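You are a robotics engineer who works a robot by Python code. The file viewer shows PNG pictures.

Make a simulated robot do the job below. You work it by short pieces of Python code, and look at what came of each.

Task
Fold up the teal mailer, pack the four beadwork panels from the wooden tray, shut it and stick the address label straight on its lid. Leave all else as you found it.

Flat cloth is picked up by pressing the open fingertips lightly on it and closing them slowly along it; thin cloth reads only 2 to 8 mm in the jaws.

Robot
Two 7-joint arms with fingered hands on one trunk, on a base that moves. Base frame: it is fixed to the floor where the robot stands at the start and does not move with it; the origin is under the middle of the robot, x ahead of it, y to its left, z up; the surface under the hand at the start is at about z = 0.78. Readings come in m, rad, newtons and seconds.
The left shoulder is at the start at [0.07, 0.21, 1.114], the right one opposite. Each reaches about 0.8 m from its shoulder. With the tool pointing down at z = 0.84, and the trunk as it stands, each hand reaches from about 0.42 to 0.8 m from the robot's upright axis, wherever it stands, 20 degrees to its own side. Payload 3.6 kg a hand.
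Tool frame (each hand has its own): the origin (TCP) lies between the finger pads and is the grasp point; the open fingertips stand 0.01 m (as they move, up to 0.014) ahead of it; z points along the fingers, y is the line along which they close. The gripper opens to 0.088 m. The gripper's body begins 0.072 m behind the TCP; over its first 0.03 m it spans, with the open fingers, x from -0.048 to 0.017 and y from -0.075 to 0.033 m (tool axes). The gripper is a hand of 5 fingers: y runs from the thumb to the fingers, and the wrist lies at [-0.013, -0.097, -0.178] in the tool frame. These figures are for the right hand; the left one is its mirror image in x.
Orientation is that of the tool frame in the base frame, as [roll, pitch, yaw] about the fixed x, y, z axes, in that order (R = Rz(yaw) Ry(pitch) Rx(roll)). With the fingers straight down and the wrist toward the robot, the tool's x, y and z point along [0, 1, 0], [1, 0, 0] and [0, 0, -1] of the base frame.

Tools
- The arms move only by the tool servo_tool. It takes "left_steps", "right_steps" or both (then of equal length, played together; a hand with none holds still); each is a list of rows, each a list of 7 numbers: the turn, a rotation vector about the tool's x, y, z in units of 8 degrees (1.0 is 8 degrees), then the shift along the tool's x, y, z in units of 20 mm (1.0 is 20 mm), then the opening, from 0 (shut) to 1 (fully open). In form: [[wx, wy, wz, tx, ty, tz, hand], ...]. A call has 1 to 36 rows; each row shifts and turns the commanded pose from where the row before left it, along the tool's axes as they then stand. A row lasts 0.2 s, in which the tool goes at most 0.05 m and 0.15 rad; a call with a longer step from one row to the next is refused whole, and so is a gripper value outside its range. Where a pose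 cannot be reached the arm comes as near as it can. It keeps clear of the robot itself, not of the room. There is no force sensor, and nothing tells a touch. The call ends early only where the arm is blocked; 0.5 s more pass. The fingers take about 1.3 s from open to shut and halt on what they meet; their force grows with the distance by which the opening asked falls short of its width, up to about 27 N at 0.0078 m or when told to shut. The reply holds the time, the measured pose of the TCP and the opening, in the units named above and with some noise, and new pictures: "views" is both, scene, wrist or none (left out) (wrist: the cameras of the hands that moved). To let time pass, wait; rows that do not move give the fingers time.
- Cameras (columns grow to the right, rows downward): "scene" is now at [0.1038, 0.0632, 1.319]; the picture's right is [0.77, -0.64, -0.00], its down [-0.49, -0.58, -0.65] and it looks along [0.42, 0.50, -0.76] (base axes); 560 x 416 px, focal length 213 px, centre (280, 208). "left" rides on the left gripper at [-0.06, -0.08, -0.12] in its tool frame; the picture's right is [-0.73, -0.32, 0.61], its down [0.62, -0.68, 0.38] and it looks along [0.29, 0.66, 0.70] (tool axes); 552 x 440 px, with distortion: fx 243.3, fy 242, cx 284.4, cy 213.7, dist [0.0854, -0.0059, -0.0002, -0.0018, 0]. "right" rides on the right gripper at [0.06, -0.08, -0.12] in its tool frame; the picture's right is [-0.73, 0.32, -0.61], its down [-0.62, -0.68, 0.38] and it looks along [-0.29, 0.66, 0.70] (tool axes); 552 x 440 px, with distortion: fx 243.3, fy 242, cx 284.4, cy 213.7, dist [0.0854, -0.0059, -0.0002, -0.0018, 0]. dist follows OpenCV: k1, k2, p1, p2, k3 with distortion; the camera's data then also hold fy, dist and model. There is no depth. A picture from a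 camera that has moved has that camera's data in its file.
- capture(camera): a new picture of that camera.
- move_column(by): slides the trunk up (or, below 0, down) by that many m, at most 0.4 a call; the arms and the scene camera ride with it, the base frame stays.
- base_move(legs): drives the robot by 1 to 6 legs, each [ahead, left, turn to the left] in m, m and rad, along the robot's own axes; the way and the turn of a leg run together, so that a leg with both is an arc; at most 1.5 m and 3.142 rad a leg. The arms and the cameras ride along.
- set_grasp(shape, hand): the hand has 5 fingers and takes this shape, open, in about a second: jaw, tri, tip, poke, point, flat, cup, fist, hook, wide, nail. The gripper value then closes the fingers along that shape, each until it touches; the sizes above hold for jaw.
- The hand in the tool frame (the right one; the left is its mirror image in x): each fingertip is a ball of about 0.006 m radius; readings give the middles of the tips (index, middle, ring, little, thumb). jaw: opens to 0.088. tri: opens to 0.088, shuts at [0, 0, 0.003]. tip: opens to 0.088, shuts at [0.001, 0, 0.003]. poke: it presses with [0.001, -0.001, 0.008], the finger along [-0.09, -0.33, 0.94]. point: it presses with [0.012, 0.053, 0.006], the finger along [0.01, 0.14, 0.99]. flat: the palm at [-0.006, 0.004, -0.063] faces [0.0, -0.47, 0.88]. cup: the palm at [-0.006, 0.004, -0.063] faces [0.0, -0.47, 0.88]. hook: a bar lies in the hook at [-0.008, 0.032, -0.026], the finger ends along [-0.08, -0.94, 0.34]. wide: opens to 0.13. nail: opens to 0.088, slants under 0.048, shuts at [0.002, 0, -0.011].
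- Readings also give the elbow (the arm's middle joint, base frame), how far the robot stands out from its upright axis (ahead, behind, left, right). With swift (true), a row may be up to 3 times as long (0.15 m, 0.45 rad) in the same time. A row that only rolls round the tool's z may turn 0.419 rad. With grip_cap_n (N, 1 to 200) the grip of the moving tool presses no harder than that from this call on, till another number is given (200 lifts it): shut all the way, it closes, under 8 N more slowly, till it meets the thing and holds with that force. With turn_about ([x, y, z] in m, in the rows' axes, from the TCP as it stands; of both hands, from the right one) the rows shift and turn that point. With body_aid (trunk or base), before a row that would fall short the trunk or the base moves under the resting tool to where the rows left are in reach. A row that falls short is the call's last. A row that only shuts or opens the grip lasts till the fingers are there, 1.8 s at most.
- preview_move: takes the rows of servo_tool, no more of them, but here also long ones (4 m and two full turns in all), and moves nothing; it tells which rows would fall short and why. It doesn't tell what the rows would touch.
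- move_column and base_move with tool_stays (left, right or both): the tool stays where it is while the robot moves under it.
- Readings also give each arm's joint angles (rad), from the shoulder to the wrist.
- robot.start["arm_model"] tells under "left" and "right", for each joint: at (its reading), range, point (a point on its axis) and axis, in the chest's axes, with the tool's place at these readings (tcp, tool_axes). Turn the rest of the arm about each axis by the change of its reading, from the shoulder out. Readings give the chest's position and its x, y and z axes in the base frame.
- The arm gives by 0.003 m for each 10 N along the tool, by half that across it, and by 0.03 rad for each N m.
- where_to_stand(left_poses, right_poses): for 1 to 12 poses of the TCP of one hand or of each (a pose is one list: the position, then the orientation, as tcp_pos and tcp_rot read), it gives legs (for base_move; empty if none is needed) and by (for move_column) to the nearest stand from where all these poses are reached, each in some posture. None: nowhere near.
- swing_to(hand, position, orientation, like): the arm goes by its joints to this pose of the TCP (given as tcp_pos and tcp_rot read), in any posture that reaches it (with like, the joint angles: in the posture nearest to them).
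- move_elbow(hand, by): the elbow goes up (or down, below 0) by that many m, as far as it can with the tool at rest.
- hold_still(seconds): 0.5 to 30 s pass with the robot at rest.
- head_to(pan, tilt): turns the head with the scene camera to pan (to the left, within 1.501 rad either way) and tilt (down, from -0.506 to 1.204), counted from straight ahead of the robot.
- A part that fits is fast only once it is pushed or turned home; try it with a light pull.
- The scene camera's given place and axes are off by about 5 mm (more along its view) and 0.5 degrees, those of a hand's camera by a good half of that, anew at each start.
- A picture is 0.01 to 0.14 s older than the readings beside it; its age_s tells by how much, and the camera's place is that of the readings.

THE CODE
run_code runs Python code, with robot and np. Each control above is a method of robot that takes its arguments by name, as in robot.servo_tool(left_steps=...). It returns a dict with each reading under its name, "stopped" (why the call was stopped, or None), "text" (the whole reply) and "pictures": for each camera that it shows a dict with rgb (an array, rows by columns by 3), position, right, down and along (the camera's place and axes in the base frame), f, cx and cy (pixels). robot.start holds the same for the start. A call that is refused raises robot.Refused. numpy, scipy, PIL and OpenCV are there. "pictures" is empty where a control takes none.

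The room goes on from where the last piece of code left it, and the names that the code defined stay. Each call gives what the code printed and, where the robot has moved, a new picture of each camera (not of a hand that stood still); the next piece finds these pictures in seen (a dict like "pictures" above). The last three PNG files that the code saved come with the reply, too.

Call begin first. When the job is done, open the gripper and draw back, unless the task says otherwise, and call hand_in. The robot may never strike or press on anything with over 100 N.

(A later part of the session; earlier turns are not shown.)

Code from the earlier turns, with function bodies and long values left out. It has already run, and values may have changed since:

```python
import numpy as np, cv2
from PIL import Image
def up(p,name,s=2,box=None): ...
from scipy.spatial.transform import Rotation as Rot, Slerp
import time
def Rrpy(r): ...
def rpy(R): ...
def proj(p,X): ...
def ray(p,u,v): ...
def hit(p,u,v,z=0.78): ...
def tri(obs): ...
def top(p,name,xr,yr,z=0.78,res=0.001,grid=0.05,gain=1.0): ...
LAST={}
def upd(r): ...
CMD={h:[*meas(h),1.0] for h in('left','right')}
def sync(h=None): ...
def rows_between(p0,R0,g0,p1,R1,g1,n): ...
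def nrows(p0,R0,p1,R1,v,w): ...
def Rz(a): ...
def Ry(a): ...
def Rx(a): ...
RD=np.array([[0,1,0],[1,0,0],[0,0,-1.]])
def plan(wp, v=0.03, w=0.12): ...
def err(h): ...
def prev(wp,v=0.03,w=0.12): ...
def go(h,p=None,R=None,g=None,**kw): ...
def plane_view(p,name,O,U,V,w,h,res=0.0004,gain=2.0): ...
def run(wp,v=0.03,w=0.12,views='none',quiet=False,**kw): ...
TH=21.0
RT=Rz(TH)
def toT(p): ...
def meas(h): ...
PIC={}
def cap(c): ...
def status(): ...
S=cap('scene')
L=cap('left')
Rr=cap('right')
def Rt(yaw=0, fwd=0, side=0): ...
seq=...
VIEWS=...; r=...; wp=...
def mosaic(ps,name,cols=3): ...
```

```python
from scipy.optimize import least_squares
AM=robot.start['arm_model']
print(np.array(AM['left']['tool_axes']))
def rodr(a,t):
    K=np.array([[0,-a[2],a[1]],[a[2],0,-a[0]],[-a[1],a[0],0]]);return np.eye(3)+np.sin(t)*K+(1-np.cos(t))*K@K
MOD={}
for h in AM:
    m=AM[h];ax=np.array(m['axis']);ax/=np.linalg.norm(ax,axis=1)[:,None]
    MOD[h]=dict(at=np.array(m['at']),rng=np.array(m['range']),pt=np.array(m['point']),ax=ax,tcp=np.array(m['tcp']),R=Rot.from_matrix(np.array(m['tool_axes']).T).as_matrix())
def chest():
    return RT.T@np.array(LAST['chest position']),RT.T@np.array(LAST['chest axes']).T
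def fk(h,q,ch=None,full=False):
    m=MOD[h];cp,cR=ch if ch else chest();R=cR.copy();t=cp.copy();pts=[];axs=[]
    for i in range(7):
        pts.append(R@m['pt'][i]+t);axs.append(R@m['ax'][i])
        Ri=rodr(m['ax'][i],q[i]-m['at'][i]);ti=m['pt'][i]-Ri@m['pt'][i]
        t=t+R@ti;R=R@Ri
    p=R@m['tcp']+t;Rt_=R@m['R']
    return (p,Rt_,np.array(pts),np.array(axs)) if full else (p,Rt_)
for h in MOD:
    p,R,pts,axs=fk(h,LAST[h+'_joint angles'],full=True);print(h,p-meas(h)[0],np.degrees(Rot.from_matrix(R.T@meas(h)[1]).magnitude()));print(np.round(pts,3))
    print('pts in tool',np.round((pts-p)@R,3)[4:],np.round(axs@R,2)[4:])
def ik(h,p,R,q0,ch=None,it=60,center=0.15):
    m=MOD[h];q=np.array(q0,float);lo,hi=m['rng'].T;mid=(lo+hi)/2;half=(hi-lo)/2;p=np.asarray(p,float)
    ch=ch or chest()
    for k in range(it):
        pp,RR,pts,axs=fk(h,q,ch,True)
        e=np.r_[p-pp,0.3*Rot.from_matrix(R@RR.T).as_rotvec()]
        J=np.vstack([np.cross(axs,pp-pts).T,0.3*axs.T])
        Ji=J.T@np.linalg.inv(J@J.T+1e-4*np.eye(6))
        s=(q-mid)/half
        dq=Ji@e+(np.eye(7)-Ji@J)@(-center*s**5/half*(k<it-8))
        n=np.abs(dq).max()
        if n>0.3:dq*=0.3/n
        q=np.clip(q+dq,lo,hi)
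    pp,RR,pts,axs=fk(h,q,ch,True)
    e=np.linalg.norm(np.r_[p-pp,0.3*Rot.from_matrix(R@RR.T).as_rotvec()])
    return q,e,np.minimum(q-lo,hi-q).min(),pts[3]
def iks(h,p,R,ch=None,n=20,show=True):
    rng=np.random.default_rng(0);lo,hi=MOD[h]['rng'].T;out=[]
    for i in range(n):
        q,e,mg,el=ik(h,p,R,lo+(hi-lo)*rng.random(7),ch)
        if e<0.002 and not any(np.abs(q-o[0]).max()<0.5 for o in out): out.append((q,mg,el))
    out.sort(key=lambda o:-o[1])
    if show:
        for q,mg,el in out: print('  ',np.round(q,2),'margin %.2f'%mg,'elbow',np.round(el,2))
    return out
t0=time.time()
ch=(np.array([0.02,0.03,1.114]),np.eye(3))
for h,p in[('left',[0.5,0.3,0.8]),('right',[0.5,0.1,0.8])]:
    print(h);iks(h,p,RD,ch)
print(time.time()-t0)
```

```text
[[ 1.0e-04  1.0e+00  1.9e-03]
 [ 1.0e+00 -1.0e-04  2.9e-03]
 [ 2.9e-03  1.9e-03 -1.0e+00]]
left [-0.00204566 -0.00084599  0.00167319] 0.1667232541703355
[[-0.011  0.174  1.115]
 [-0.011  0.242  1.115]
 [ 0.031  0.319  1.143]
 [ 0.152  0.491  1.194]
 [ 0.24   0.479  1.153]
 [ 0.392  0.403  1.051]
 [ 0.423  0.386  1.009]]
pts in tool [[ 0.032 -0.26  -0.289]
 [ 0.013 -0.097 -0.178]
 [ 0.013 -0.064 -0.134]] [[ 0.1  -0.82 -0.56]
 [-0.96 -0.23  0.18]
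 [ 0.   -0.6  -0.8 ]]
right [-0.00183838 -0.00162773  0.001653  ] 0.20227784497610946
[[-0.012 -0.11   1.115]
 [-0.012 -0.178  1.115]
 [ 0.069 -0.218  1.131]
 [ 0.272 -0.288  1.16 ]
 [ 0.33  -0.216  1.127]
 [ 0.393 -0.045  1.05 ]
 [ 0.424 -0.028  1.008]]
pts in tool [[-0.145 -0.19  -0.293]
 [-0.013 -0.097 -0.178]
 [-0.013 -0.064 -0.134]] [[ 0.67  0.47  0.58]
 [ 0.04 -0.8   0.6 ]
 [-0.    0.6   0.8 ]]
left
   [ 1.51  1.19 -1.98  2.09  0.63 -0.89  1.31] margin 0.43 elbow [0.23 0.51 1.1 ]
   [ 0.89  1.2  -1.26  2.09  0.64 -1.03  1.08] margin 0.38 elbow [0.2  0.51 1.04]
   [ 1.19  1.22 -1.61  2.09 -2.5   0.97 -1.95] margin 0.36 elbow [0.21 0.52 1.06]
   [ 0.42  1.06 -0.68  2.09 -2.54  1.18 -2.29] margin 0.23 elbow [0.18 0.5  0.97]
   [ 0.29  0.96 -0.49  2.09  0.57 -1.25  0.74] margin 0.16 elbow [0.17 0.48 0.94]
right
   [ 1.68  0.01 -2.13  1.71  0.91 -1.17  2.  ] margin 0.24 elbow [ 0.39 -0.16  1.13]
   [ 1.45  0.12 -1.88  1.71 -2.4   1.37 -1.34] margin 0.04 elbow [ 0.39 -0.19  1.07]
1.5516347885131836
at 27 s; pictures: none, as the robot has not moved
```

```python
wp=[{'left':([0.45,0.28,1.05],RD,None),'right':([0.42,-0.12,1.05],RD,None)}]
prev(wp);r=run(wp);status()
for h in('left','right'):
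    print(h);iks(h,CMD[h][0],RD)
```

```text
every row is in reach
left fingertips at the last pose, as now bent (base frame): [[0.367, 0.435, 1.05], [0.363, 0.449, 1.049], [0.358, 0.462, 1.052], [0.351, 0.473, 1.068], [0.273, 0.404, 1.051]]
right fingertips at the last pose, as now bent (base frame): [[0.479, 0.061, 1.048], [0.485, 0.048, 1.047], [0.49, 0.035, 1.05], [0.493, 0.023, 1.066], [0.389, 0.021, 1.049]]
left at [0.4496 0.2798 1.052 ] err mm [-0.4 -0.2  2. ] deg [ 0.1 -0.3 -0.2] w 0.0877
right at [ 0.4196 -0.1211  1.0493] err mm [-0.4 -1.1 -0.7] deg [-0.1  0.1  0. ] w 0.0877
left [0.4496 0.2798 1.052 ] z [ 0.  0. -1.] y [ 1. -0.  0.] w 0.0877 jaw q [-0.469, 2.353, 0.52, 1.957, 1.637, -0.799, 0.969] elbow [0.113 0.448 1.305]
right [ 0.4196 -0.1211  1.0493] z [-0. -0. -1.] y [ 1.  0. -0.] w 0.0877 jaw q [2.302, 0.799, -2.049, 2.066, -1.723, 1.176, -1.861] elbow [ 0.168 -0.383  1.26 ]
base [-0.082  0.032  0.   ] -0.0 chest z 1.1142 out [0.595, 0.267, 0.497, 0.484]
left
   [-0.56  2.27  0.64  1.94  1.57 -0.89  0.96] margin 0.29 elbow [0.12 0.46 1.28]
   [-0.55  2.28  0.63  1.94 -1.56  0.88 -2.18] margin 0.28 elbow [0.12 0.46 1.28]
   [ 2.09  1.06 -1.84  1.94 -1.77  1.24 -2.22] margin 0.17 elbow [0.14 0.49 1.19]
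   [ 2.    1.07 -1.72  1.94  1.34 -1.29  0.91] margin 0.13 elbow [0.15 0.49 1.18]
right
   [ 2.25  0.8  -1.99  2.06 -1.74  1.21 -1.86] margin 0.20 elbow [ 0.17 -0.38  1.25]
   [-0.67  2.44  0.88  2.06  1.49 -1.01  1.31] margin 0.13 elbow [ 0.16 -0.36  1.3 ]
   [-0.66  2.45  0.86  2.06 -1.64  1.   -1.83] margin 0.12 elbow [ 0.15 -0.36  1.3 ]
at 30 s; pictures: scene, right, left
```

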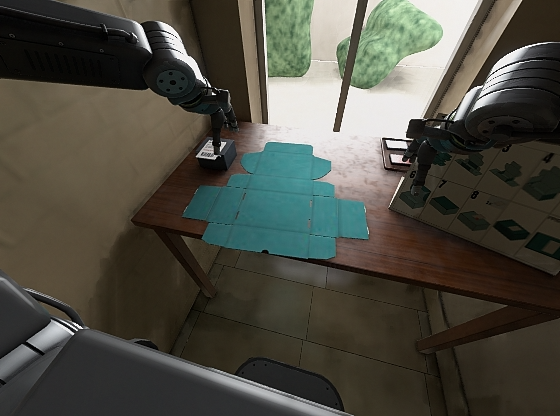

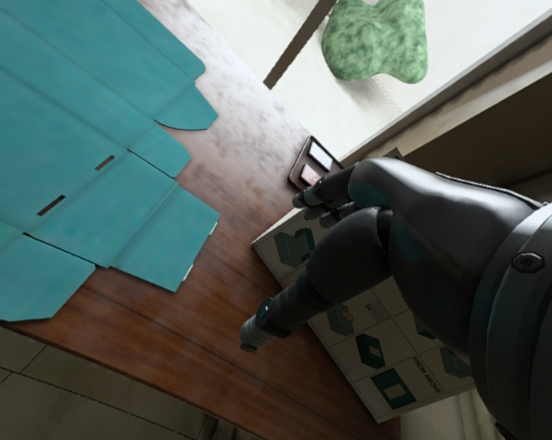

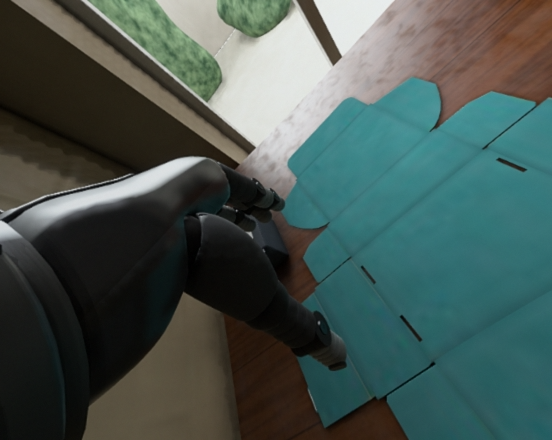

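```python
r=upd(robot.move_column(by=0.12));sync()
r=run([{'left':([0.42,0.28,1.05],RD,None),'right':([0.40,-0.12,1.08],RD,None)}]);status()
def swing(h,p,R,like=None):
    kw=dict(hand=h,position=[float(x) for x in RT@np.array(p,float)],orientation=[float(x) for x in rpy(RT@R)])
    if like is not None: kw['like']=[float(x) for x in like]
    r=upd(robot.swing_to(**kw));sync(h);print('swing',r['stopped'],np.round(meas(h)[0]-p,4),LAST[h+'_joint angles']);return r
for h in('left','right'):
    q,e,mg,el=ik(h,CMD[h][0],RD,[1.8,1.0,-1.9,2.0,1.2,-1.0,1.2]);print(q,e,mg,el)
    try: swing(h,CMD[h][0].copy(),RD,q)
    except robot.Refused as ex: print(ex)
status()
```

```text
left at [0.4188 0.2797 1.0503] err mm [-1.2 -0.3  0.3] deg [0.1 0.3 0.3] w 0.0877
right at [ 0.4019 -0.1201  1.0807] err mm [ 1.9 -0.1  0.7] deg [-0.1  0.1  0. ] w 0.0877
left [0.4188 0.2797 1.0503] z [-0.  0. -1.] y [ 1.    0.01 -0.  ] w 0.0877 jaw q [-0.66, 2.293, 0.421, 2.152, 1.098, -0.707, 1.424] elbow [0.139 0.465 1.384]
right [ 0.4019 -0.1201  1.0807] z [-0. -0. -1.] y [ 1.  0. -0.] w 0.0877 jaw q [2.173, 0.817, -2.161, 2.217, -2.004, 1.107, -1.632] elbow [ 0.183 -0.385  1.348]
base [-0.082  0.032  0.   ] -0.0 chest z 1.2328 out [0.565, 0.267, 0.511, 0.491]
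[ 1.79496579  1.16962914 -1.84824487  2.13944648  1.02973248 -1.12674243
  1.12191941] 2.7621297441839964e-16 0.2869775743081344 [0.13283791 0.51288616 1.25798414]
swing None [0.0011 0.0005 0.0007] [1.695, 1.183, -1.738, 2.149, 1.011, -1.159, 1.108]
[ 2.06120457  0.84396878 -2.05185612  2.21341996  1.09983133 -1.17344001
  1.4890416 ] 4.48907905554734e-16 0.2402799858840743 [ 0.1899038  -0.39314921  1.32908534]
swing None [-0.0004 -0.0004  0.0012] [2.016, 0.871, -1.99, 2.224, 1.093, -1.213, 1.47]
left [0.4199 0.2807 1.0495] z [ 0. -0. -1.] y [1. 0. 0.] w 0.0877 jaw q [1.738, 1.18, -1.784, 2.15, 1.018, -1.148, 1.119] elbow [0.13  0.516 1.254]
right [ 0.3996 -0.1204  1.0812] z [-0. -0. -1.] y [ 1. -0. -0.] w 0.0878 jaw q [2.016, 0.871, -1.99, 2.224, 1.093, -1.213, 1.47] elbow [ 0.186 -0.395  1.318]
base [-0.082  0.032  0.   ] -0.0 chest z 1.2366 out [0.566, 0.267, 0.552, 0.499]
at 40 s; pictures: scene, right, left
```

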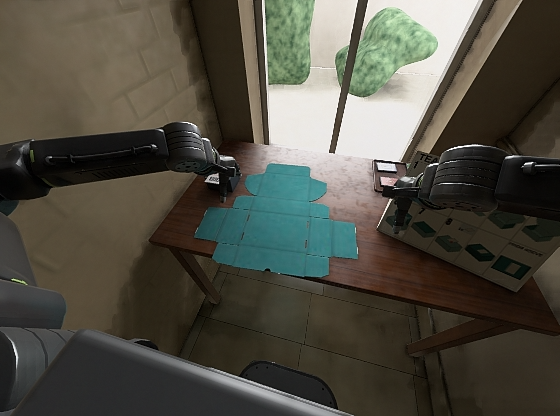

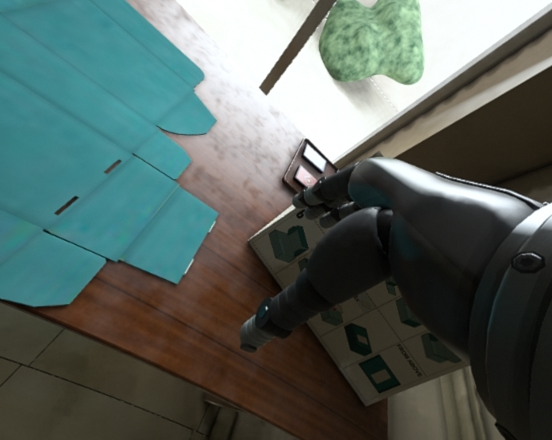

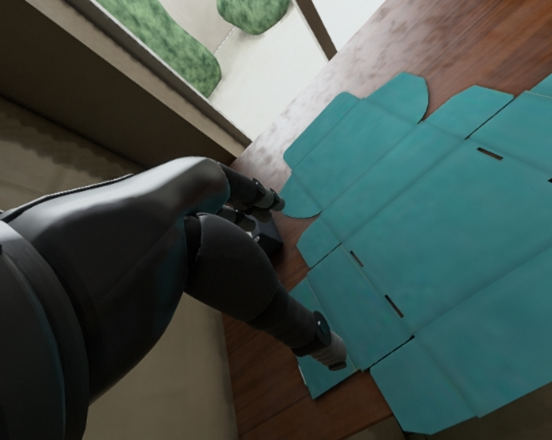

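```python
VIEWS+=[cap('scene'),cap('left'),cap('right')]
r=upd(robot.base_move(legs=[[0.08,0.0,0]]));sync();status()
def prev(wp,v=0.03,w=0.12,show=True):
    hs,rows,states=plan(wp,v,w)
    if len(rows[hs[0]])>36: hs,rows,states=plan([{k:x[k] for k in x if k in('left','right')} for x in wp][:36],10,10)
    t=robot.preview_move(**{h+'_steps':rows[h] for h in hs})['text']
    t='\n'.join(l for l in t.split('\n') if 'fingertips at the last' not in l)
    ok='every row is in reach' in t
    if show and not ok: print(t)
    return ok
def safe(wp,**kw):
    if not prev(wp,kw.get('v',0.03),kw.get('w',0.12)): print('NOT RUN'); return None
    return run(wp,**kw)
n0=len(VIEWS)
seq=[(([0.52,0.33,0.96],Rt(-35,0)),([0.52,0.02,0.96],Rt(35,0))),
     (([0.62,0.33,0.95],Rt(-10,0,-10)),([0.62,0.02,0.95],Rt(10,0,10))),
     (([0.42,0.33,0.93],Rt(0,-15,0)),([0.42,0.03,0.93],Rt(0,-15,0))),
     (([0.45,0.25,0.92],Rt(30,0,0)),([0.45,0.03,0.92],Rt(-20,0,0))),
     (([0.42,0.30,0.90],Rt(-10,25,0)),([0.42,0.03,0.90],Rt(10,25,0))),]
for l,rr in seq:
    if safe([{'left':(*l,None),'right':(*rr,None)}]) is None: continue
    robot.hold_still(seconds=0.5)
    VIEWS+= [cap('left'),cap('right')]
VIEWS.append(cap('scene'))
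status()
mosaic(VIEWS[n0::2],'a.png');mosaic(VIEWS[n0+1::2],'b.png')
```

```text
left [0.5018 0.2786 1.0486] z [-0. -0. -1.] y [ 1.  0. -0.] w 0.0877 jaw q [1.737, 1.178, -1.785, 2.149, 1.018, -1.147, 1.119] elbow [0.213 0.515 1.255]
right [ 0.4828 -0.1217  1.0781] z [-0. -0. -1.] y [ 1. -0. -0.] w 0.0878 jaw q [2.014, 0.871, -1.991, 2.222, 1.093, -1.213, 1.466] elbow [ 0.268 -0.396  1.32 ]
base [-0.006  0.033  0.   ] 0.1 chest z 1.2362 out [0.568, 0.267, 0.551, 0.498]
left at [0.5201 0.332  0.9616] err mm [0.1 2.  1.6] deg [ 0.  -0.5  0.2] w 0.0877
right at [0.5188 0.0219 0.9611] err mm [-1.2  1.9  1.1] deg [ 0.1 -0.4  0. ] w 0.0878
left at [0.6207 0.3309 0.9502] err mm [0.7 0.9 0.2] deg [-0.3 -0.1  0.1] w 0.0877
right at [0.6189 0.0217 0.9514] err mm [-1.1  1.7  1.4] deg [ 0.  -0.   0.1] w 0.0878
left at [0.4188 0.3313 0.93  ] err mm [-1.2  1.3  0. ] deg [-0.3 -0.4  0.2] w 0.0877
right at [0.4187 0.0313 0.9322] err mm [-1.3  1.3  2.2] deg [-0.  -0.5 -0.1] w 0.0878
left at [0.4497 0.2505 0.9203] err mm [-0.3  0.5  0.3] deg [-0.4 -0.   0.4] w 0.0877
right at [0.4494 0.0307 0.9236] err mm [-0.6  0.7  3.6] deg [ 0.2 -0.2 -0.1] w 0.0878
right hand would fall short: row 6, 7 (row 6: joint 3, 6 at its end (1 is at the shoulder); short by 0.004 m and 0.052 rad; another posture of the arm reaches the last pose; with body_aid the robot looks for a place from which the rows are in reach)
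NOT RUN
left [0.4497 0.2505 0.9203] z [ 0.   -0.01 -1.  ] y [ 0.86  0.51 -0.  ] w 0.0877 jaw q [1.639, 0.883, -2.159, 2.215, 0.651, -1.407, 2.115] elbow [0.284 0.464 1.235]
right [0.4494 0.0307 0.9236] z [ 0.  0. -1.] y [ 0.94 -0.34  0.  ] w 0.0878 jaw q [1.742, 0.096, -2.189, 1.929, 0.976, -1.368, 2.374] elbow [ 0.373 -0.184  1.272]
base [-0.006  0.033  0.   ] 0.1 chest z 1.2363 out [0.511, 0.267, 0.505, 0.287]
at 51 s; pictures: scene, right, left, a.png, b.png
```

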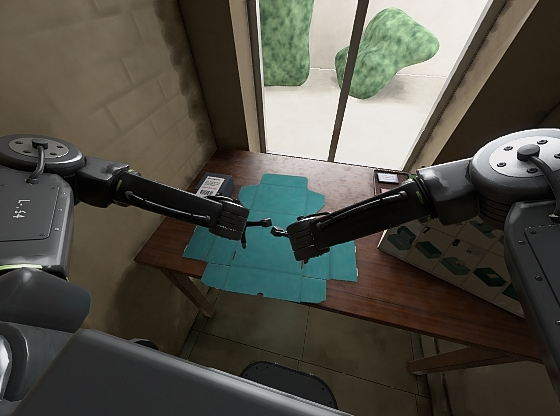

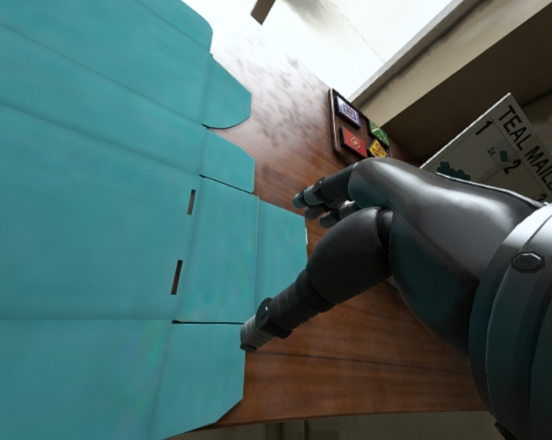

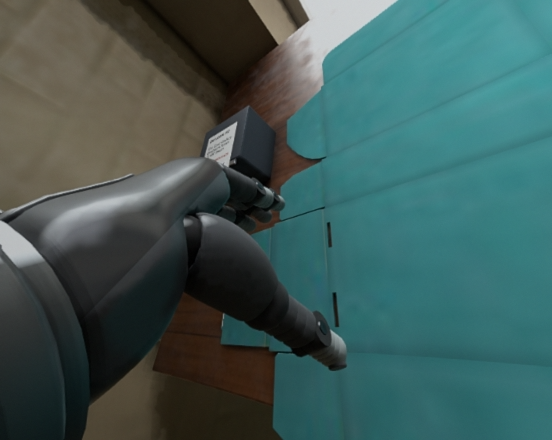

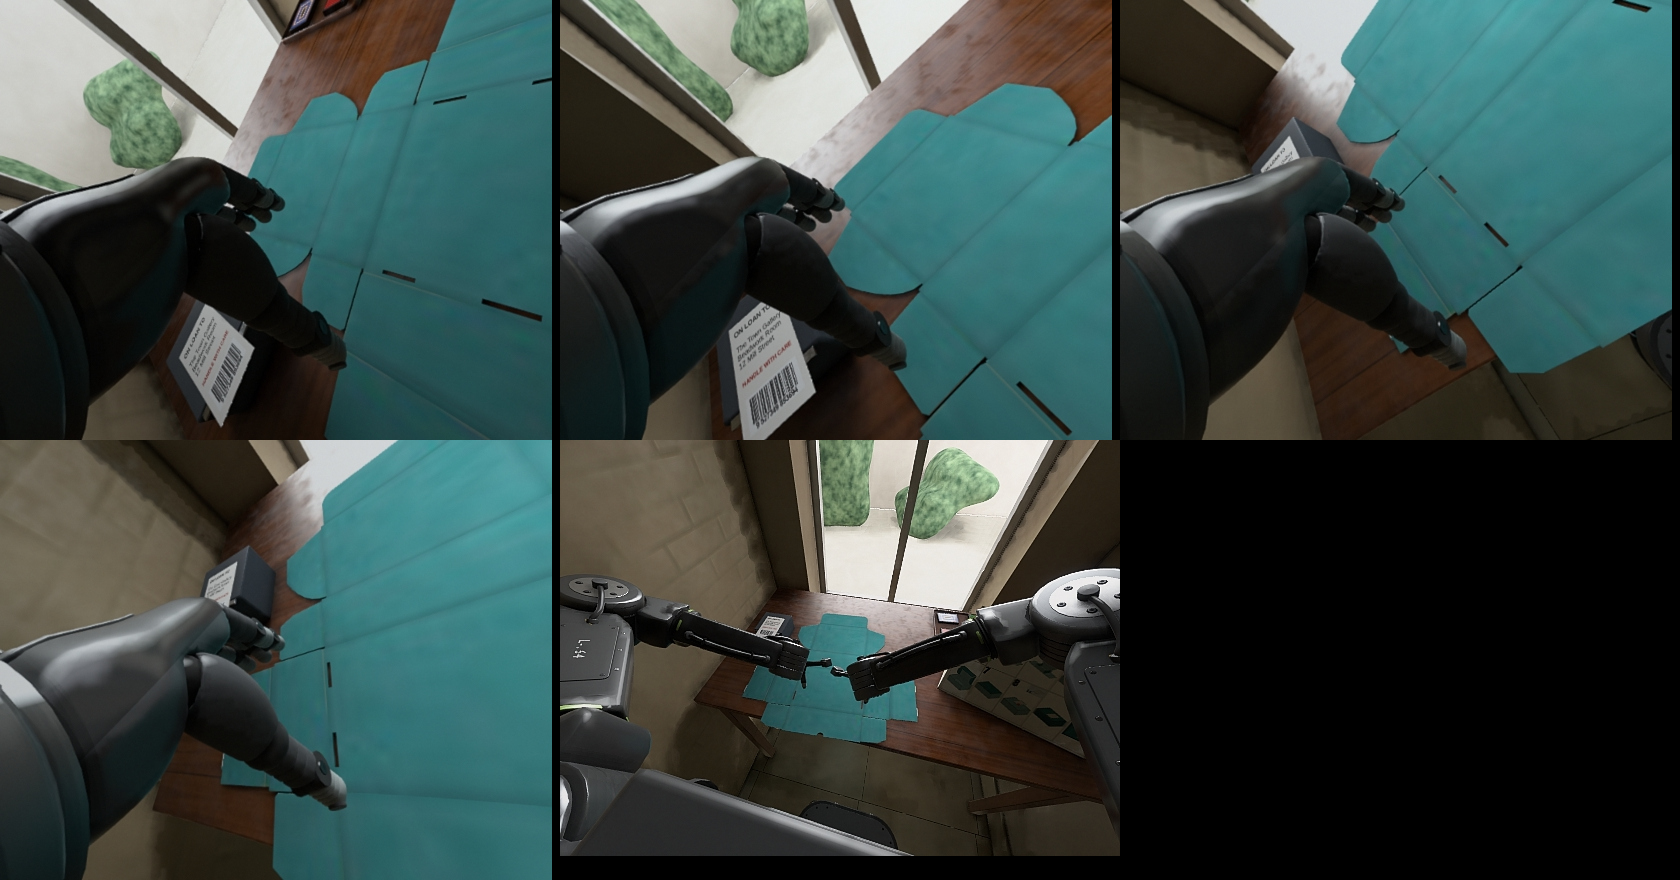

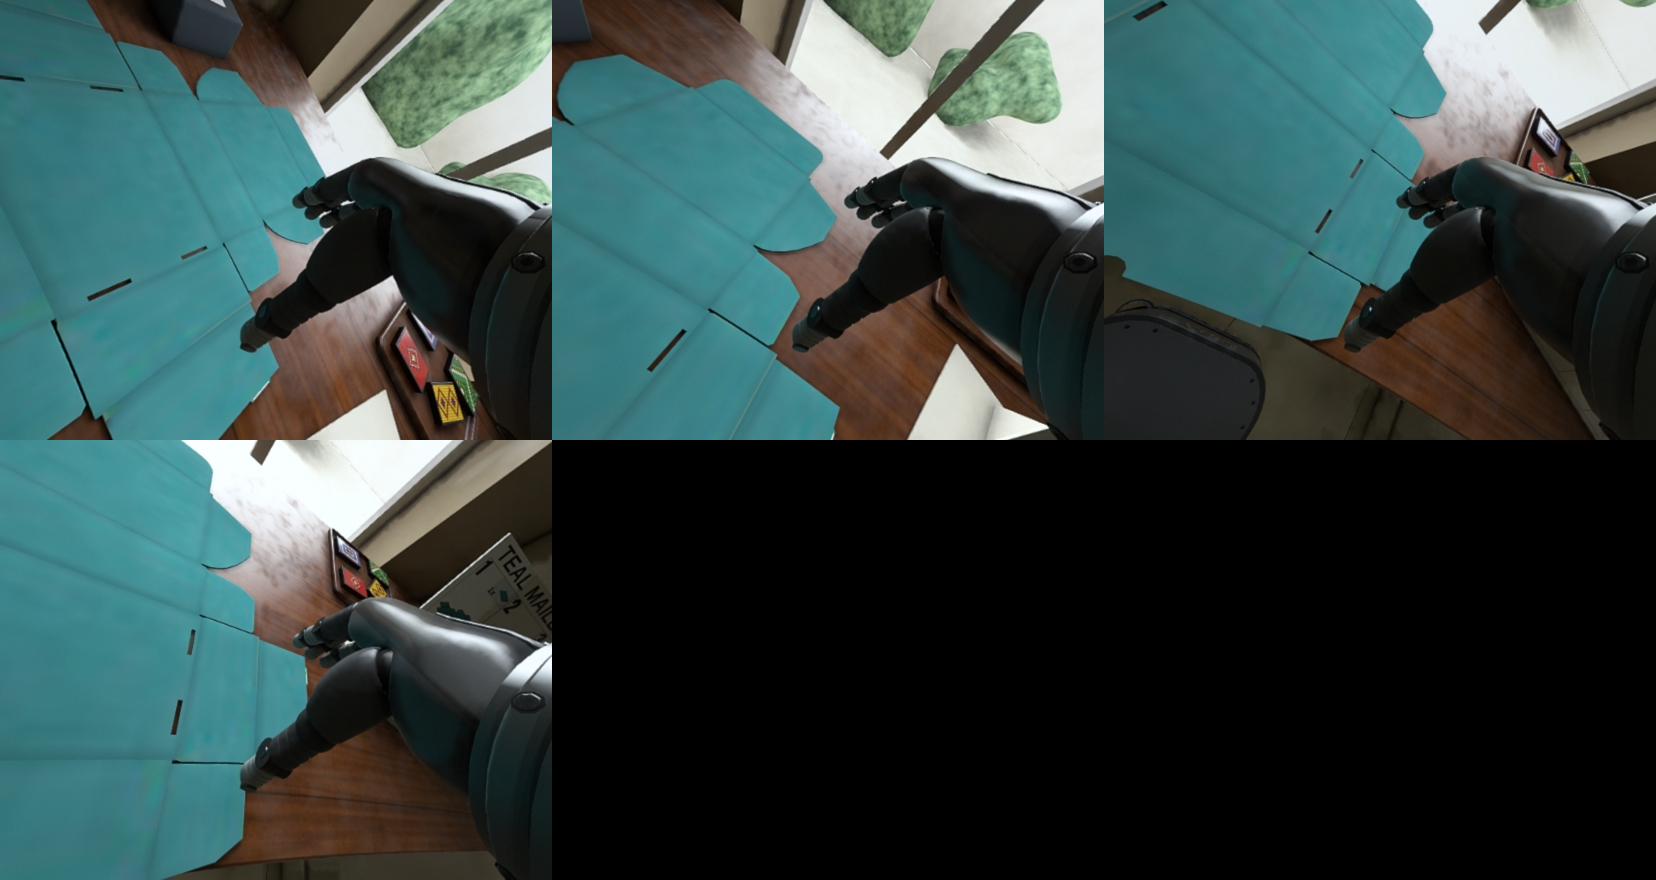

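```python
def teal(rgb):
    a=np.asarray(rgb,float);return np.clip((a[...,1]-a[...,0])/(a.sum(-1)/3+15),0,0.45)
HM=np.zeros((440,552),np.uint8)
cv2.fillPoly(HM,[np.array([(285,195),(350,155),(385,148),(552,195),(552,440),(465,440),(455,365),(385,295),(255,362),(230,345),(260,290),(300,255),(305,228)])],1)
HML=np.zeros((440,552),np.uint8)
cv2.fillPoly(HML,[np.array([(292,200),(225,158),(190,148),(0,200),(0,440),(100,440),(105,390),(185,302),(335,380),(356,355),(325,305),(280,265),(265,230)])],1)
KP={'slotLB':(0.526,0.301),'slotLF':(0.438,0.294),'slotRB':(0.549,0.068),'slotRF':(0.461,0.060),
'RinB':(0.597,-0.107),'RinF':(0.445,-0.121),'LinB':(0.542,0.485),'LinF':(0.388,0.472),
'Rdust1':(0.803,0.018),'Rdust2':(0.745,0.013),'Ldust1':(0.765,0.392),'Rnotch':(0.672,0.074),'Lnotch':(0.648,0.312),
'RtuckC':(0.826,0.097),'LtuckC':(0.806,0.318),'RearB':(0.66,-0.005),'LearB':(0.622,0.392),'RearF':(0.368,-0.03),
'RcutF':(0.422,0.051),'LcutF':(0.396,0.296),'RcutB':(0.590,0.067),'LcutB':(0.565,0.31),'RtuckE':(0.897,0.112),'LtuckE':(0.877,0.315)}
def patch(p,c,half,z=0.783,res=0.0005):
    s=np.arange(-half,half+1e-9,res);X,Y=np.meshgrid(c[0]+s,c[1]+s,indexing='ij')
    uv=proj(p,np.stack([X,Y,np.full_like(X,z)],-1)).astype(np.float32)
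    H,W=p['rgb'].shape[:2];m=len(s)//2;k=int(0.012/res);cu=uv[m-k:m+k,m-k:m+k]
    if cu.min()<2 or cu[...,0].max()>W-3 or cu[...,1].max()>H-3: return None
    if p['name']!='scene':
        M=HM if p['name']=='right' else HML
        if M[cu[...,1].astype(int),cu[...,0].astype(int)].any(): return None
    if 'teal' not in p: p['teal']=teal(p['rgb']).astype(np.float32)
    return cv2.GaussianBlur(cv2.remap(p['teal'],uv[...,0],uv[...,1],cv2.INTER_LINEAR,borderMode=cv2.BORDER_REPLICATE),(0,0),1.5)
OBS=[]
for k,c in KP.items():
    cand=[(np.linalg.norm(p['position']-[*c,0.783])**2/(p['position'][2]-0.783),i) for i,p in enumerate(VIEWS) if p['name']!='scene' and patch(p,c,0.02) is not None]
    if len(cand)<3: continue
    ref=VIEWS[min(cand)[1]];T=patch(ref,c,0.021 if 'slot' in k else 0.014)
    for i,p in enumerate(VIEWS):
        I=patch(p,c,(0.021 if 'slot' in k else 0.014)+0.016)
        if I is None: continue
        C=cv2.matchTemplate(I,T,cv2.TM_CCOEFF_NORMED);a,b=np.unravel_index(C.argmax(),C.shape)
        if C.max()<0.8 or min(a,b)==0 or max(a,b)==C.shape[0]-1: continue
        d=(np.array([a,b])-(C.shape[0]-1)/2)*0.0005
        OBS.append((k,i,proj(p,[c[0]+d[0],c[1]+d[1],0.783])))
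keys=sorted({o[0] for o in OBS});print(len(OBS),len(keys))
def corr(p,x):
    A=np.stack([p['right'],p['down'],p['along']],1);A2=A@Rot.from_rotvec(x[3:6]).as_matrix()
    q=dict(p);q['position']=p['position']+A@x[:3];q['right'],q['down'],q['along']=A2.T;return q
CN=['scene','left','right'];NV=len(VIEWS)
def resid(x):
    cams=[corr(corr(p,x[6*CN.index(p['name']):][:6]),x[18+3*len(keys)+6*i:][:6]) for i,p in enumerate(VIEWS)]
    X=x[18:18+3*len(keys)].reshape(-1,3)
    r=[(proj(cams[i],X[keys.index(k)])-uv)/0.5 for k,i,uv in OBS]
    pri=np.r_[x[:3]/0.005,x[3:6]/0.009,x[6:9]/0.003,x[9:12]/0.005,x[12:15]/0.003,x[15:18]/0.005]
    pv=(x[18+3*len(keys):].reshape(-1,6)/np.array([0.0007]*3+[0.002]*3)).ravel()
    return np.r_[np.concatenate(r),pri,pv]
x0=np.r_[np.zeros(18),np.array([[*KP[k],0.783] for k in keys]).ravel(),np.zeros(6*NV)]
t0=time.time()
sol=least_squares(resid,x0,loss='soft_l1',x_scale=0.003,max_nfev=15);x=sol.x
print(time.time()-t0,np.median(np.abs(sol.fun[:2*len(OBS)]))*0.5)
CAL={n:x[6*i:6*i+6] for i,n in enumerate(CN)}
for n in CN: print(n,np.round(CAL[n][:3]*1000,1),np.round(np.degrees(CAL[n][3:]),2))
for k,X in zip(keys,x[18:18+3*len(keys)].reshape(-1,3)): print(k,np.round(X,4),sum(o[0]==k for o in OBS))
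```

```text
225 23
12.506717681884766 0.1733646777442459
scene [ 4.3  0.9 -2.8] [-0.15 -0.16  0.22]
left [-1.1 -1.6  3.1] [-0.22 -0.31 -0.32]
right [-4.6  2.7 -3.9] [ 0.03  0.32 -0.03]
LcutB [0.5682 0.3101 0.781 ] 10
LcutF [0.3989 0.296  0.7833] 5
Ldust1 [0.7682 0.3968 0.7827] 9
LearB [0.6245 0.3948 0.7827] 7
LinF [0.3875 0.4776 0.7888] 6
Lnotch [0.653  0.3147 0.7817] 12
LtuckC [0.8107 0.3206 0.783 ] 12
LtuckE [0.8699 0.3134 0.7829] 12
RcutB [0.5853 0.0674 0.7808] 9
RcutF [0.4151 0.0517 0.7866] 8
Rdust1 [0.7977 0.0183 0.7834] 11
Rdust2 [0.7407 0.0131 0.7825] 12
RearB [ 0.6554 -0.003   0.7839] 9
RearF [ 0.3649 -0.0262  0.7842] 6
RinB [ 0.5914 -0.1057  0.7839] 7
RinF [ 0.4406 -0.1265  0.7773] 6
Rnotch [0.6679 0.0736 0.7811] 16
RtuckC [0.8208 0.0972 0.7826] 16
RtuckE [0.891  0.1122 0.7833] 16
slotLB [0.5297 0.301  0.7811] 9
slotLF [0.4404 0.2944 0.7821] 6
slotRB [0.5441 0.0686 0.7826] 13
slotRF [0.4541 0.0613 0.7825] 8
at 51 s; pictures: none, as the robot has not moved
```

```python
def cap(c):
    r=upd(robot.capture(camera=c)); p=toT(r['pictures'][c]); p['name']=c; p=corr(p,CAL[c]); PIC[c]=p
    if c!='scene': p['tcp']=meas(c)
    return p
CV=[corr(corr(p,x[6*CN.index(p['name']):][:6]),x[18+3*len(keys)+6*i:][:6]) for i,p in enumerate(VIEWS)]
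BOX=dict(c=np.array([0.4921,0.1813]),yaw=3.6)
def B2T(X,box=None):
    box=box or BOX;X=np.asarray(X,float)
    return X@Rz(box['yaw']).T+np.array([*box['c'],0.78])
def T2B(X,box=None):
    box=box or BOX
    return (np.asarray(X,float)-np.array([*box['c'],0.78]))@Rz(box['yaw'])
res=0.0005;xs=np.arange(0.43,-0.2,-res);ys=np.arange(0.33,-0.33,-res);X,Y=np.meshgrid(xs,ys,indexing='ij')
P=B2T(np.stack([X,Y,np.full_like(X,0.003)],-1));acc=np.zeros(P.shape);wt=np.zeros(P.shape[:2])
for p in CV:
    uv=proj(p,P).astype(np.float32);H,W=p['rgb'].shape[:2]
    M=np.ones((H,W),np.float32)
    if p['name']!='scene': M=(1-(HM if p['name']=='right' else HML)).astype(np.float32)
    m=cv2.remap(M,uv[...,0],uv[...,1],cv2.INTER_LINEAR)*((P-p['position'])@p['along']>0.05)
    w=m*((p['position'][2]-0.783)/np.linalg.norm(P-p['position'],axis=-1)**3)**3*(1e-3 if p['name']=='scene' else 1)
    acc+=w[...,None]*cv2.remap(np.asarray(p['rgb'],np.uint8),uv[...,0],uv[...,1],cv2.INTER_CUBIC);wt+=w
im=np.clip(acc/(wt[...,None]+1e-9)*1.3,0,255).astype(np.uint8)
MOS=im.copy()
for v in np.arange(-0.2,0.43,0.01):
    r_=int(round((0.43-v)/res));cv2.line(im,(0,r_),(20 if round(v*100)%5==0 else 8,r_),(255,255,0),1)
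    if round(v*100)%5==0: cv2.putText(im,'%.2f'%v,(22,r_+4),0,0.45,(255,255,0),1)
for v in np.arange(-0.33,0.33,0.01):
    c_=int(round((0.33-v)/res));cv2.line(im,(c_,0),(c_,20 if round(v*100)%5==0 else 8),(255,255,0),1)
    if round(v*100)%5==0: cv2.putText(im,'%.2f'%v,(c_-15,34),0,0.45,(255,255,0),1)
Image.fromarray(im).save('a.png')
```

```text
at 51 s; pictures: a.png
```

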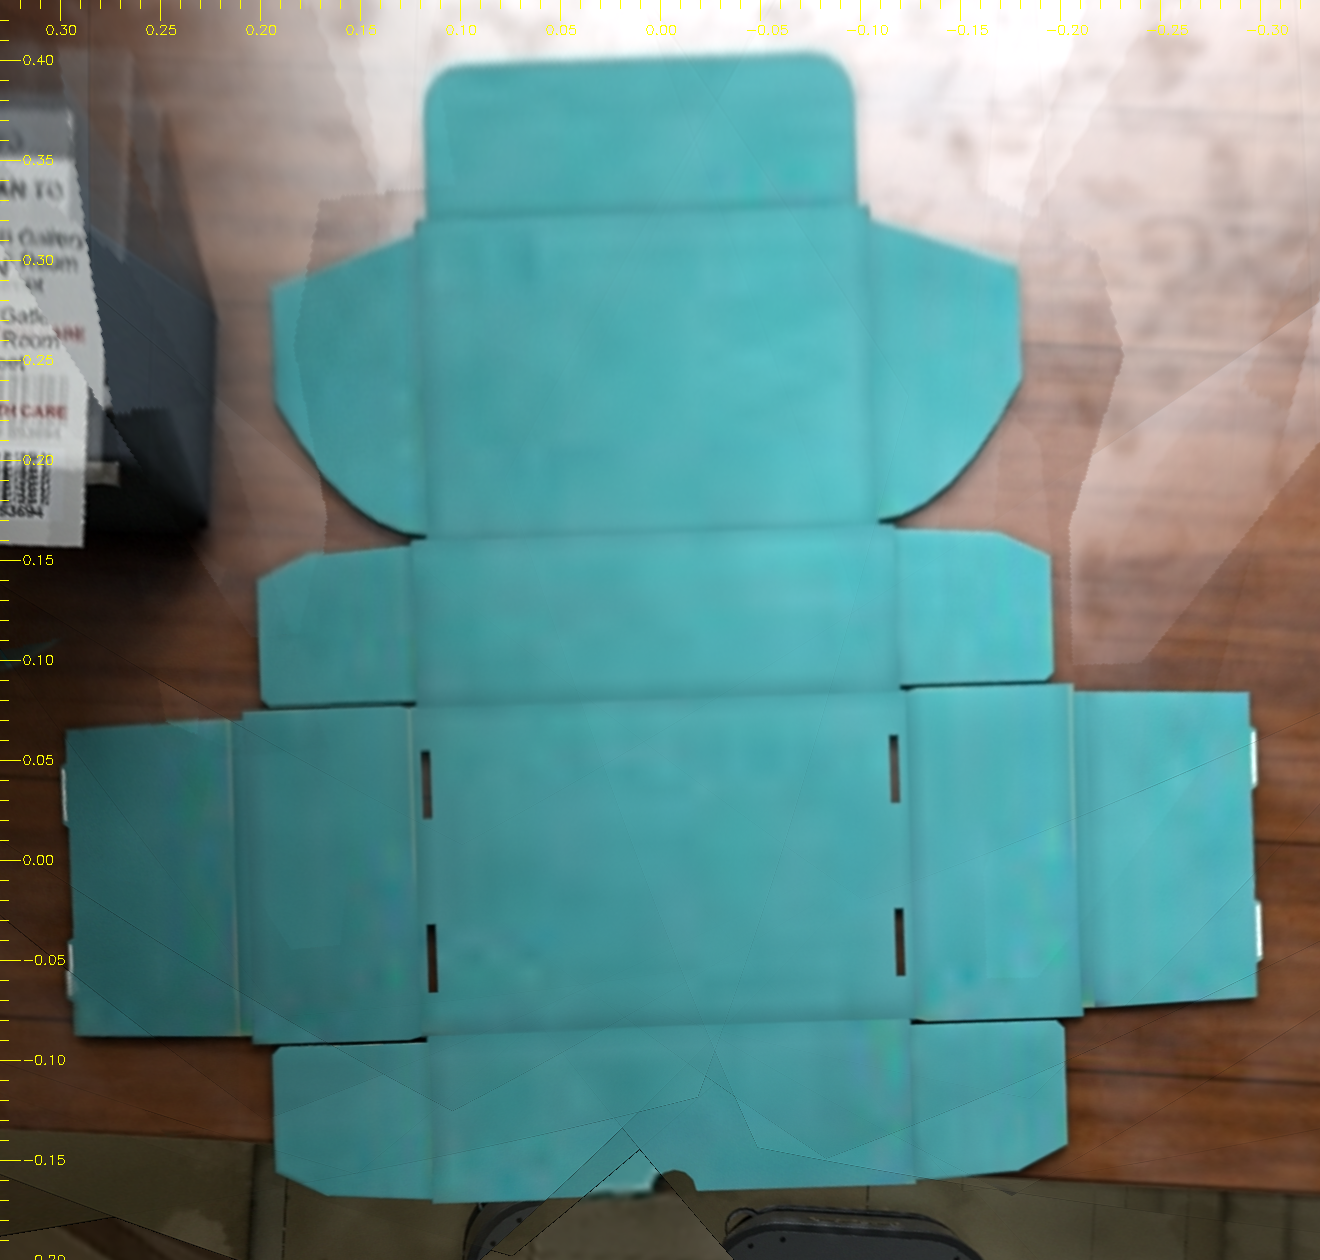

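```python
BOX=dict(c=np.array([0.4906,0.180]),yaw=5.5)
CAMT={'right':(np.array([0.06,-0.08,-0.12]),)}
def camrel(h):
    p=cap(h);t,R=p['tcp'];return {k:(R.T@(p[k]-t) if k=='position' else R.T@p[k]) for k in('position','right','down','along')},p
CR={h:camrel(h) for h in('left','right')}
def vcam(h,t,R):
    rel,p=CR[h];q=dict(p);q['position']=np.asarray(t)+R@rel['position']
    for k in('right','down','along'):q[k]=R@rel[k]
    return q
Rr_=Rt(55,10);pr=np.array([0.44,-0.02,0.98]);pl=np.array([0.52,0.17,0.95])
c=vcam('right',pr,Rr_);print(c['position'],proj(c,pl),proj(c,pl+[0,0,0.1]),proj(c,pl+[-0.05,0,0]))
Rr_=Rt(45,25);pr=np.array([0.46,0.0,0.99])
c=vcam('right',pr,Rr_);print(c['position'],proj(c,pl),proj(c,pl+[0,0,0.1]),proj(c,pl+[-0.05,0,0]))
safe([{'left':([0.50,0.28,0.97],RD,None),'right':([0.46,-0.03,0.99],Rt(20,0),None)},{'left':(pl,Rt(-10),None),'right':(pr,Rr_,None)}])
status()
```

```text
[ 0.32710714 -0.07133093  1.08155346] [278.64359733 129.68813498] [340.51280631  61.35304995] [246.71983257 111.82027064]
[ 0.3238964  -0.04695977  1.0604511 ] [219.85103099 153.51953085] [276.40060876  83.94654206] [181.79809452 136.88312859]
left at [0.5207 0.1713 0.9518] err mm [0.7 1.3 1.8] deg [ 0.1  0.1 -0. ] w 0.0877
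right at [0.4568 0.0017 0.9913] err mm [-3.2  1.7  1.3] deg [-0.1 -0.3  0.1] w 0.0878
left [0.5207 0.1713 0.9518] z [-0.  0. -1.] y [ 0.98 -0.17 -0.  ] w 0.0877 jaw q [1.684, 0.775, -2.08, 1.99, 0.752, -0.922, 1.422] elbow [0.304 0.436 1.252]
right [0.4568 0.0017 0.9913] z [ 0.3   0.3  -0.91] y [0.64 0.64 0.42] w 0.0878 jaw q [1.614, 0.808, -2.103, 2.238, -0.028, -0.632, 1.6] elbow [ 0.297 -0.384  1.234]
base [-0.006  0.033  0.   ] 0.1 chest z 1.2399 out [0.588, 0.267, 0.48, 0.488]
at 55 s; pictures: scene, right, left
```

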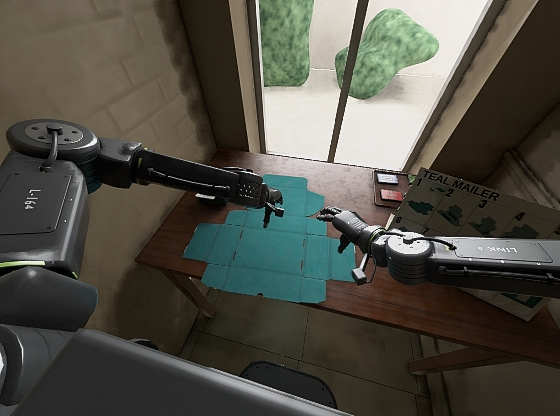

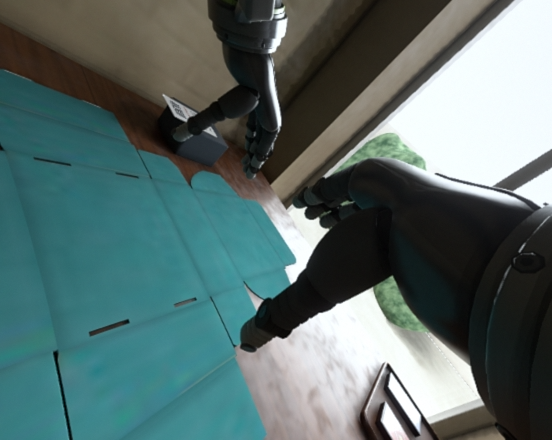

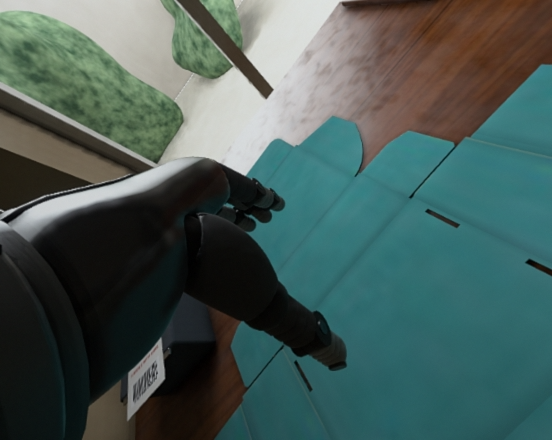

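```python
safe([{'left':([0.47,0.17,0.93],Rt(20,-10),None)}])
def sideview(p,h,txt=''):
    t,R=meas(h);res=0.0005
    a=np.arange(-0.11,0.11,res);b=np.arange(-0.16,0.04,res);A,B=np.meshgrid(a,b)
    uv=proj(p,t+A[...,None]*R[:,1]+B[...,None]*R[:,2]).astype(np.float32)
    im=cv2.remap(np.asarray(p['rgb'],np.uint8),uv[...,0],uv[...,1],cv2.INTER_CUBIC)
    im=(255*(im/255.)**0.55).astype(np.uint8);ov=im.copy()
    for v in np.arange(-0.1,0.11,0.02): c_=int(round((v+0.11)/res));cv2.line(ov,(c_,0),(c_,400),(255,0,0) if abs(v)<1e-6 else (255,255,0),1)
    for v in np.arange(-0.16,0.04,0.02): c_=int(round((v+0.16)/res));cv2.line(ov,(0,c_),(440,c_),(255,0,0) if abs(v)<1e-6 else (255,255,0),1)
    im=cv2.addWeighted(im,0.7,ov,0.3,0);cv2.putText(im,txt,(5,20),0,0.7,(255,255,255),2);return im
def shape(h,s):
    r=upd(robot.set_grasp(shape=s,hand=h));CMD[h][2]=1.0;return r
ims=[];TIPS={}
for s,gs in[('jaw',[1,0.4,0]),('poke',[1]),('point',[1]),('flat',[1]),('hook',[1]),('nail',[0.5,0.25,0]),('tip',[0]),('wide',[1])]:
    shape('left',s)
    for g in gs:
        if g!=1: go('left',g=g,quiet=True);robot.hold_still(seconds=0.7)
        p=cap('right');ims.append(sideview(p,'left',s+' %.2f'%g));TIPS[s,g]=np.array(LAST['left_fingertips']);print(s,g,LAST['left_gripper_width'],LAST['left_fingertips'])
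shape('left','jaw')
mosaic(ims,'a.png',4)
```

```text
left at [0.4681 0.1698 0.9316] err mm [-1.9 -0.2  1.6] deg [-0.1 -0.1  0. ] w 0.0877
jaw 1 0.0877 [[-0.0048, 0.0489, 0.0014], [0.0088, 0.0495, 0.0031], [0.0227, 0.0506, -0.0001], [0.0358, 0.0478, -0.0156], [0.0, -0.0499, 0.0011]]
jaw 0.4 0.0352 [[-0.0056, 0.0231, 0.0036], [0.0088, 0.0231, 0.0027], [0.0234, 0.0239, -0.0004], [0.0358, 0.0261, -0.0101], [0.0002, -0.0231, 0.0019]]
jaw 0 0.0 [[-0.0044, 0.0014, 0.0043], [0.0084, 0.0007, 0.0023], [0.0228, 0.0024, 0.0001], [0.0354, 0.0041, -0.0099], [0.0003, -0.0014, 0.001]]
poke 1 0.0 [[-0.0006, 0.0041, 0.004], [0.0076, -0.003, -0.0349], [0.0214, -0.0059, -0.0418], [0.0321, -0.0069, -0.048], [-0.0096, 0.0013, -0.0322]]
point 1 0.0 [[-0.0121, 0.0548, -0.0007], [0.0081, -0.0061, -0.0451], [0.0209, -0.0089, -0.0488], [0.031, -0.0087, -0.0512], [-0.016, 0.0279, -0.023]]
flat 1 0.0806 [[-0.0106, 0.0801, -0.0198], [0.009, 0.0819, -0.0079], [0.027, 0.0739, -0.0123], [0.047, 0.0539, -0.021], [-0.0355, 0.0466, -0.0401]]
hook 1 0.0401 [[-0.0068, 0.0287, -0.0118], [0.0086, 0.0348, -0.0078], [0.024, 0.0282, -0.0117], [0.04, 0.0211, -0.0242], [-0.0403, 0.0414, -0.0348]]
nail 0.5 0.0433 [[-0.0004, 0.0273, -0.011], [0.0072, -0.003, -0.0401], [0.0207, -0.0068, -0.0472], [0.0309, -0.0064, -0.0524], [-0.0004, -0.0282, -0.0113]]
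nail 0.25 0.0216 [[-0.0023, 0.0173, -0.0109], [0.0072, -0.003, -0.0401], [0.0207, -0.0068, -0.0472], [0.0309, -0.0064, -0.0524], [-0.0016, -0.0176, -0.0118]]
nail 0 0.0 [[-0.0024, 0.0034, -0.0094], [0.0072, -0.003, -0.0401], [0.0207, -0.0068, -0.0472], [0.0309, -0.0064, -0.0524], [-0.0017, -0.0054, -0.011]]
tip 0 0.0246 [[0.0007, 0.0308, 0.0039], [0.0071, -0.0029, -0.0399], [0.0214, -0.0061, -0.0458], [0.0296, -0.0069, -0.0514], [0.0, -0.0069, 0.0032]]
wide 1 0.1266 [[-0.0038, 0.069, -0.0117], [0.0099, 0.068, -0.0101], [0.0232, 0.067, -0.011], [0.0403, 0.0596, -0.0238], [0.0018, -0.0671, -0.0088]]
at 85 s; pictures: scene, left, a.png
```

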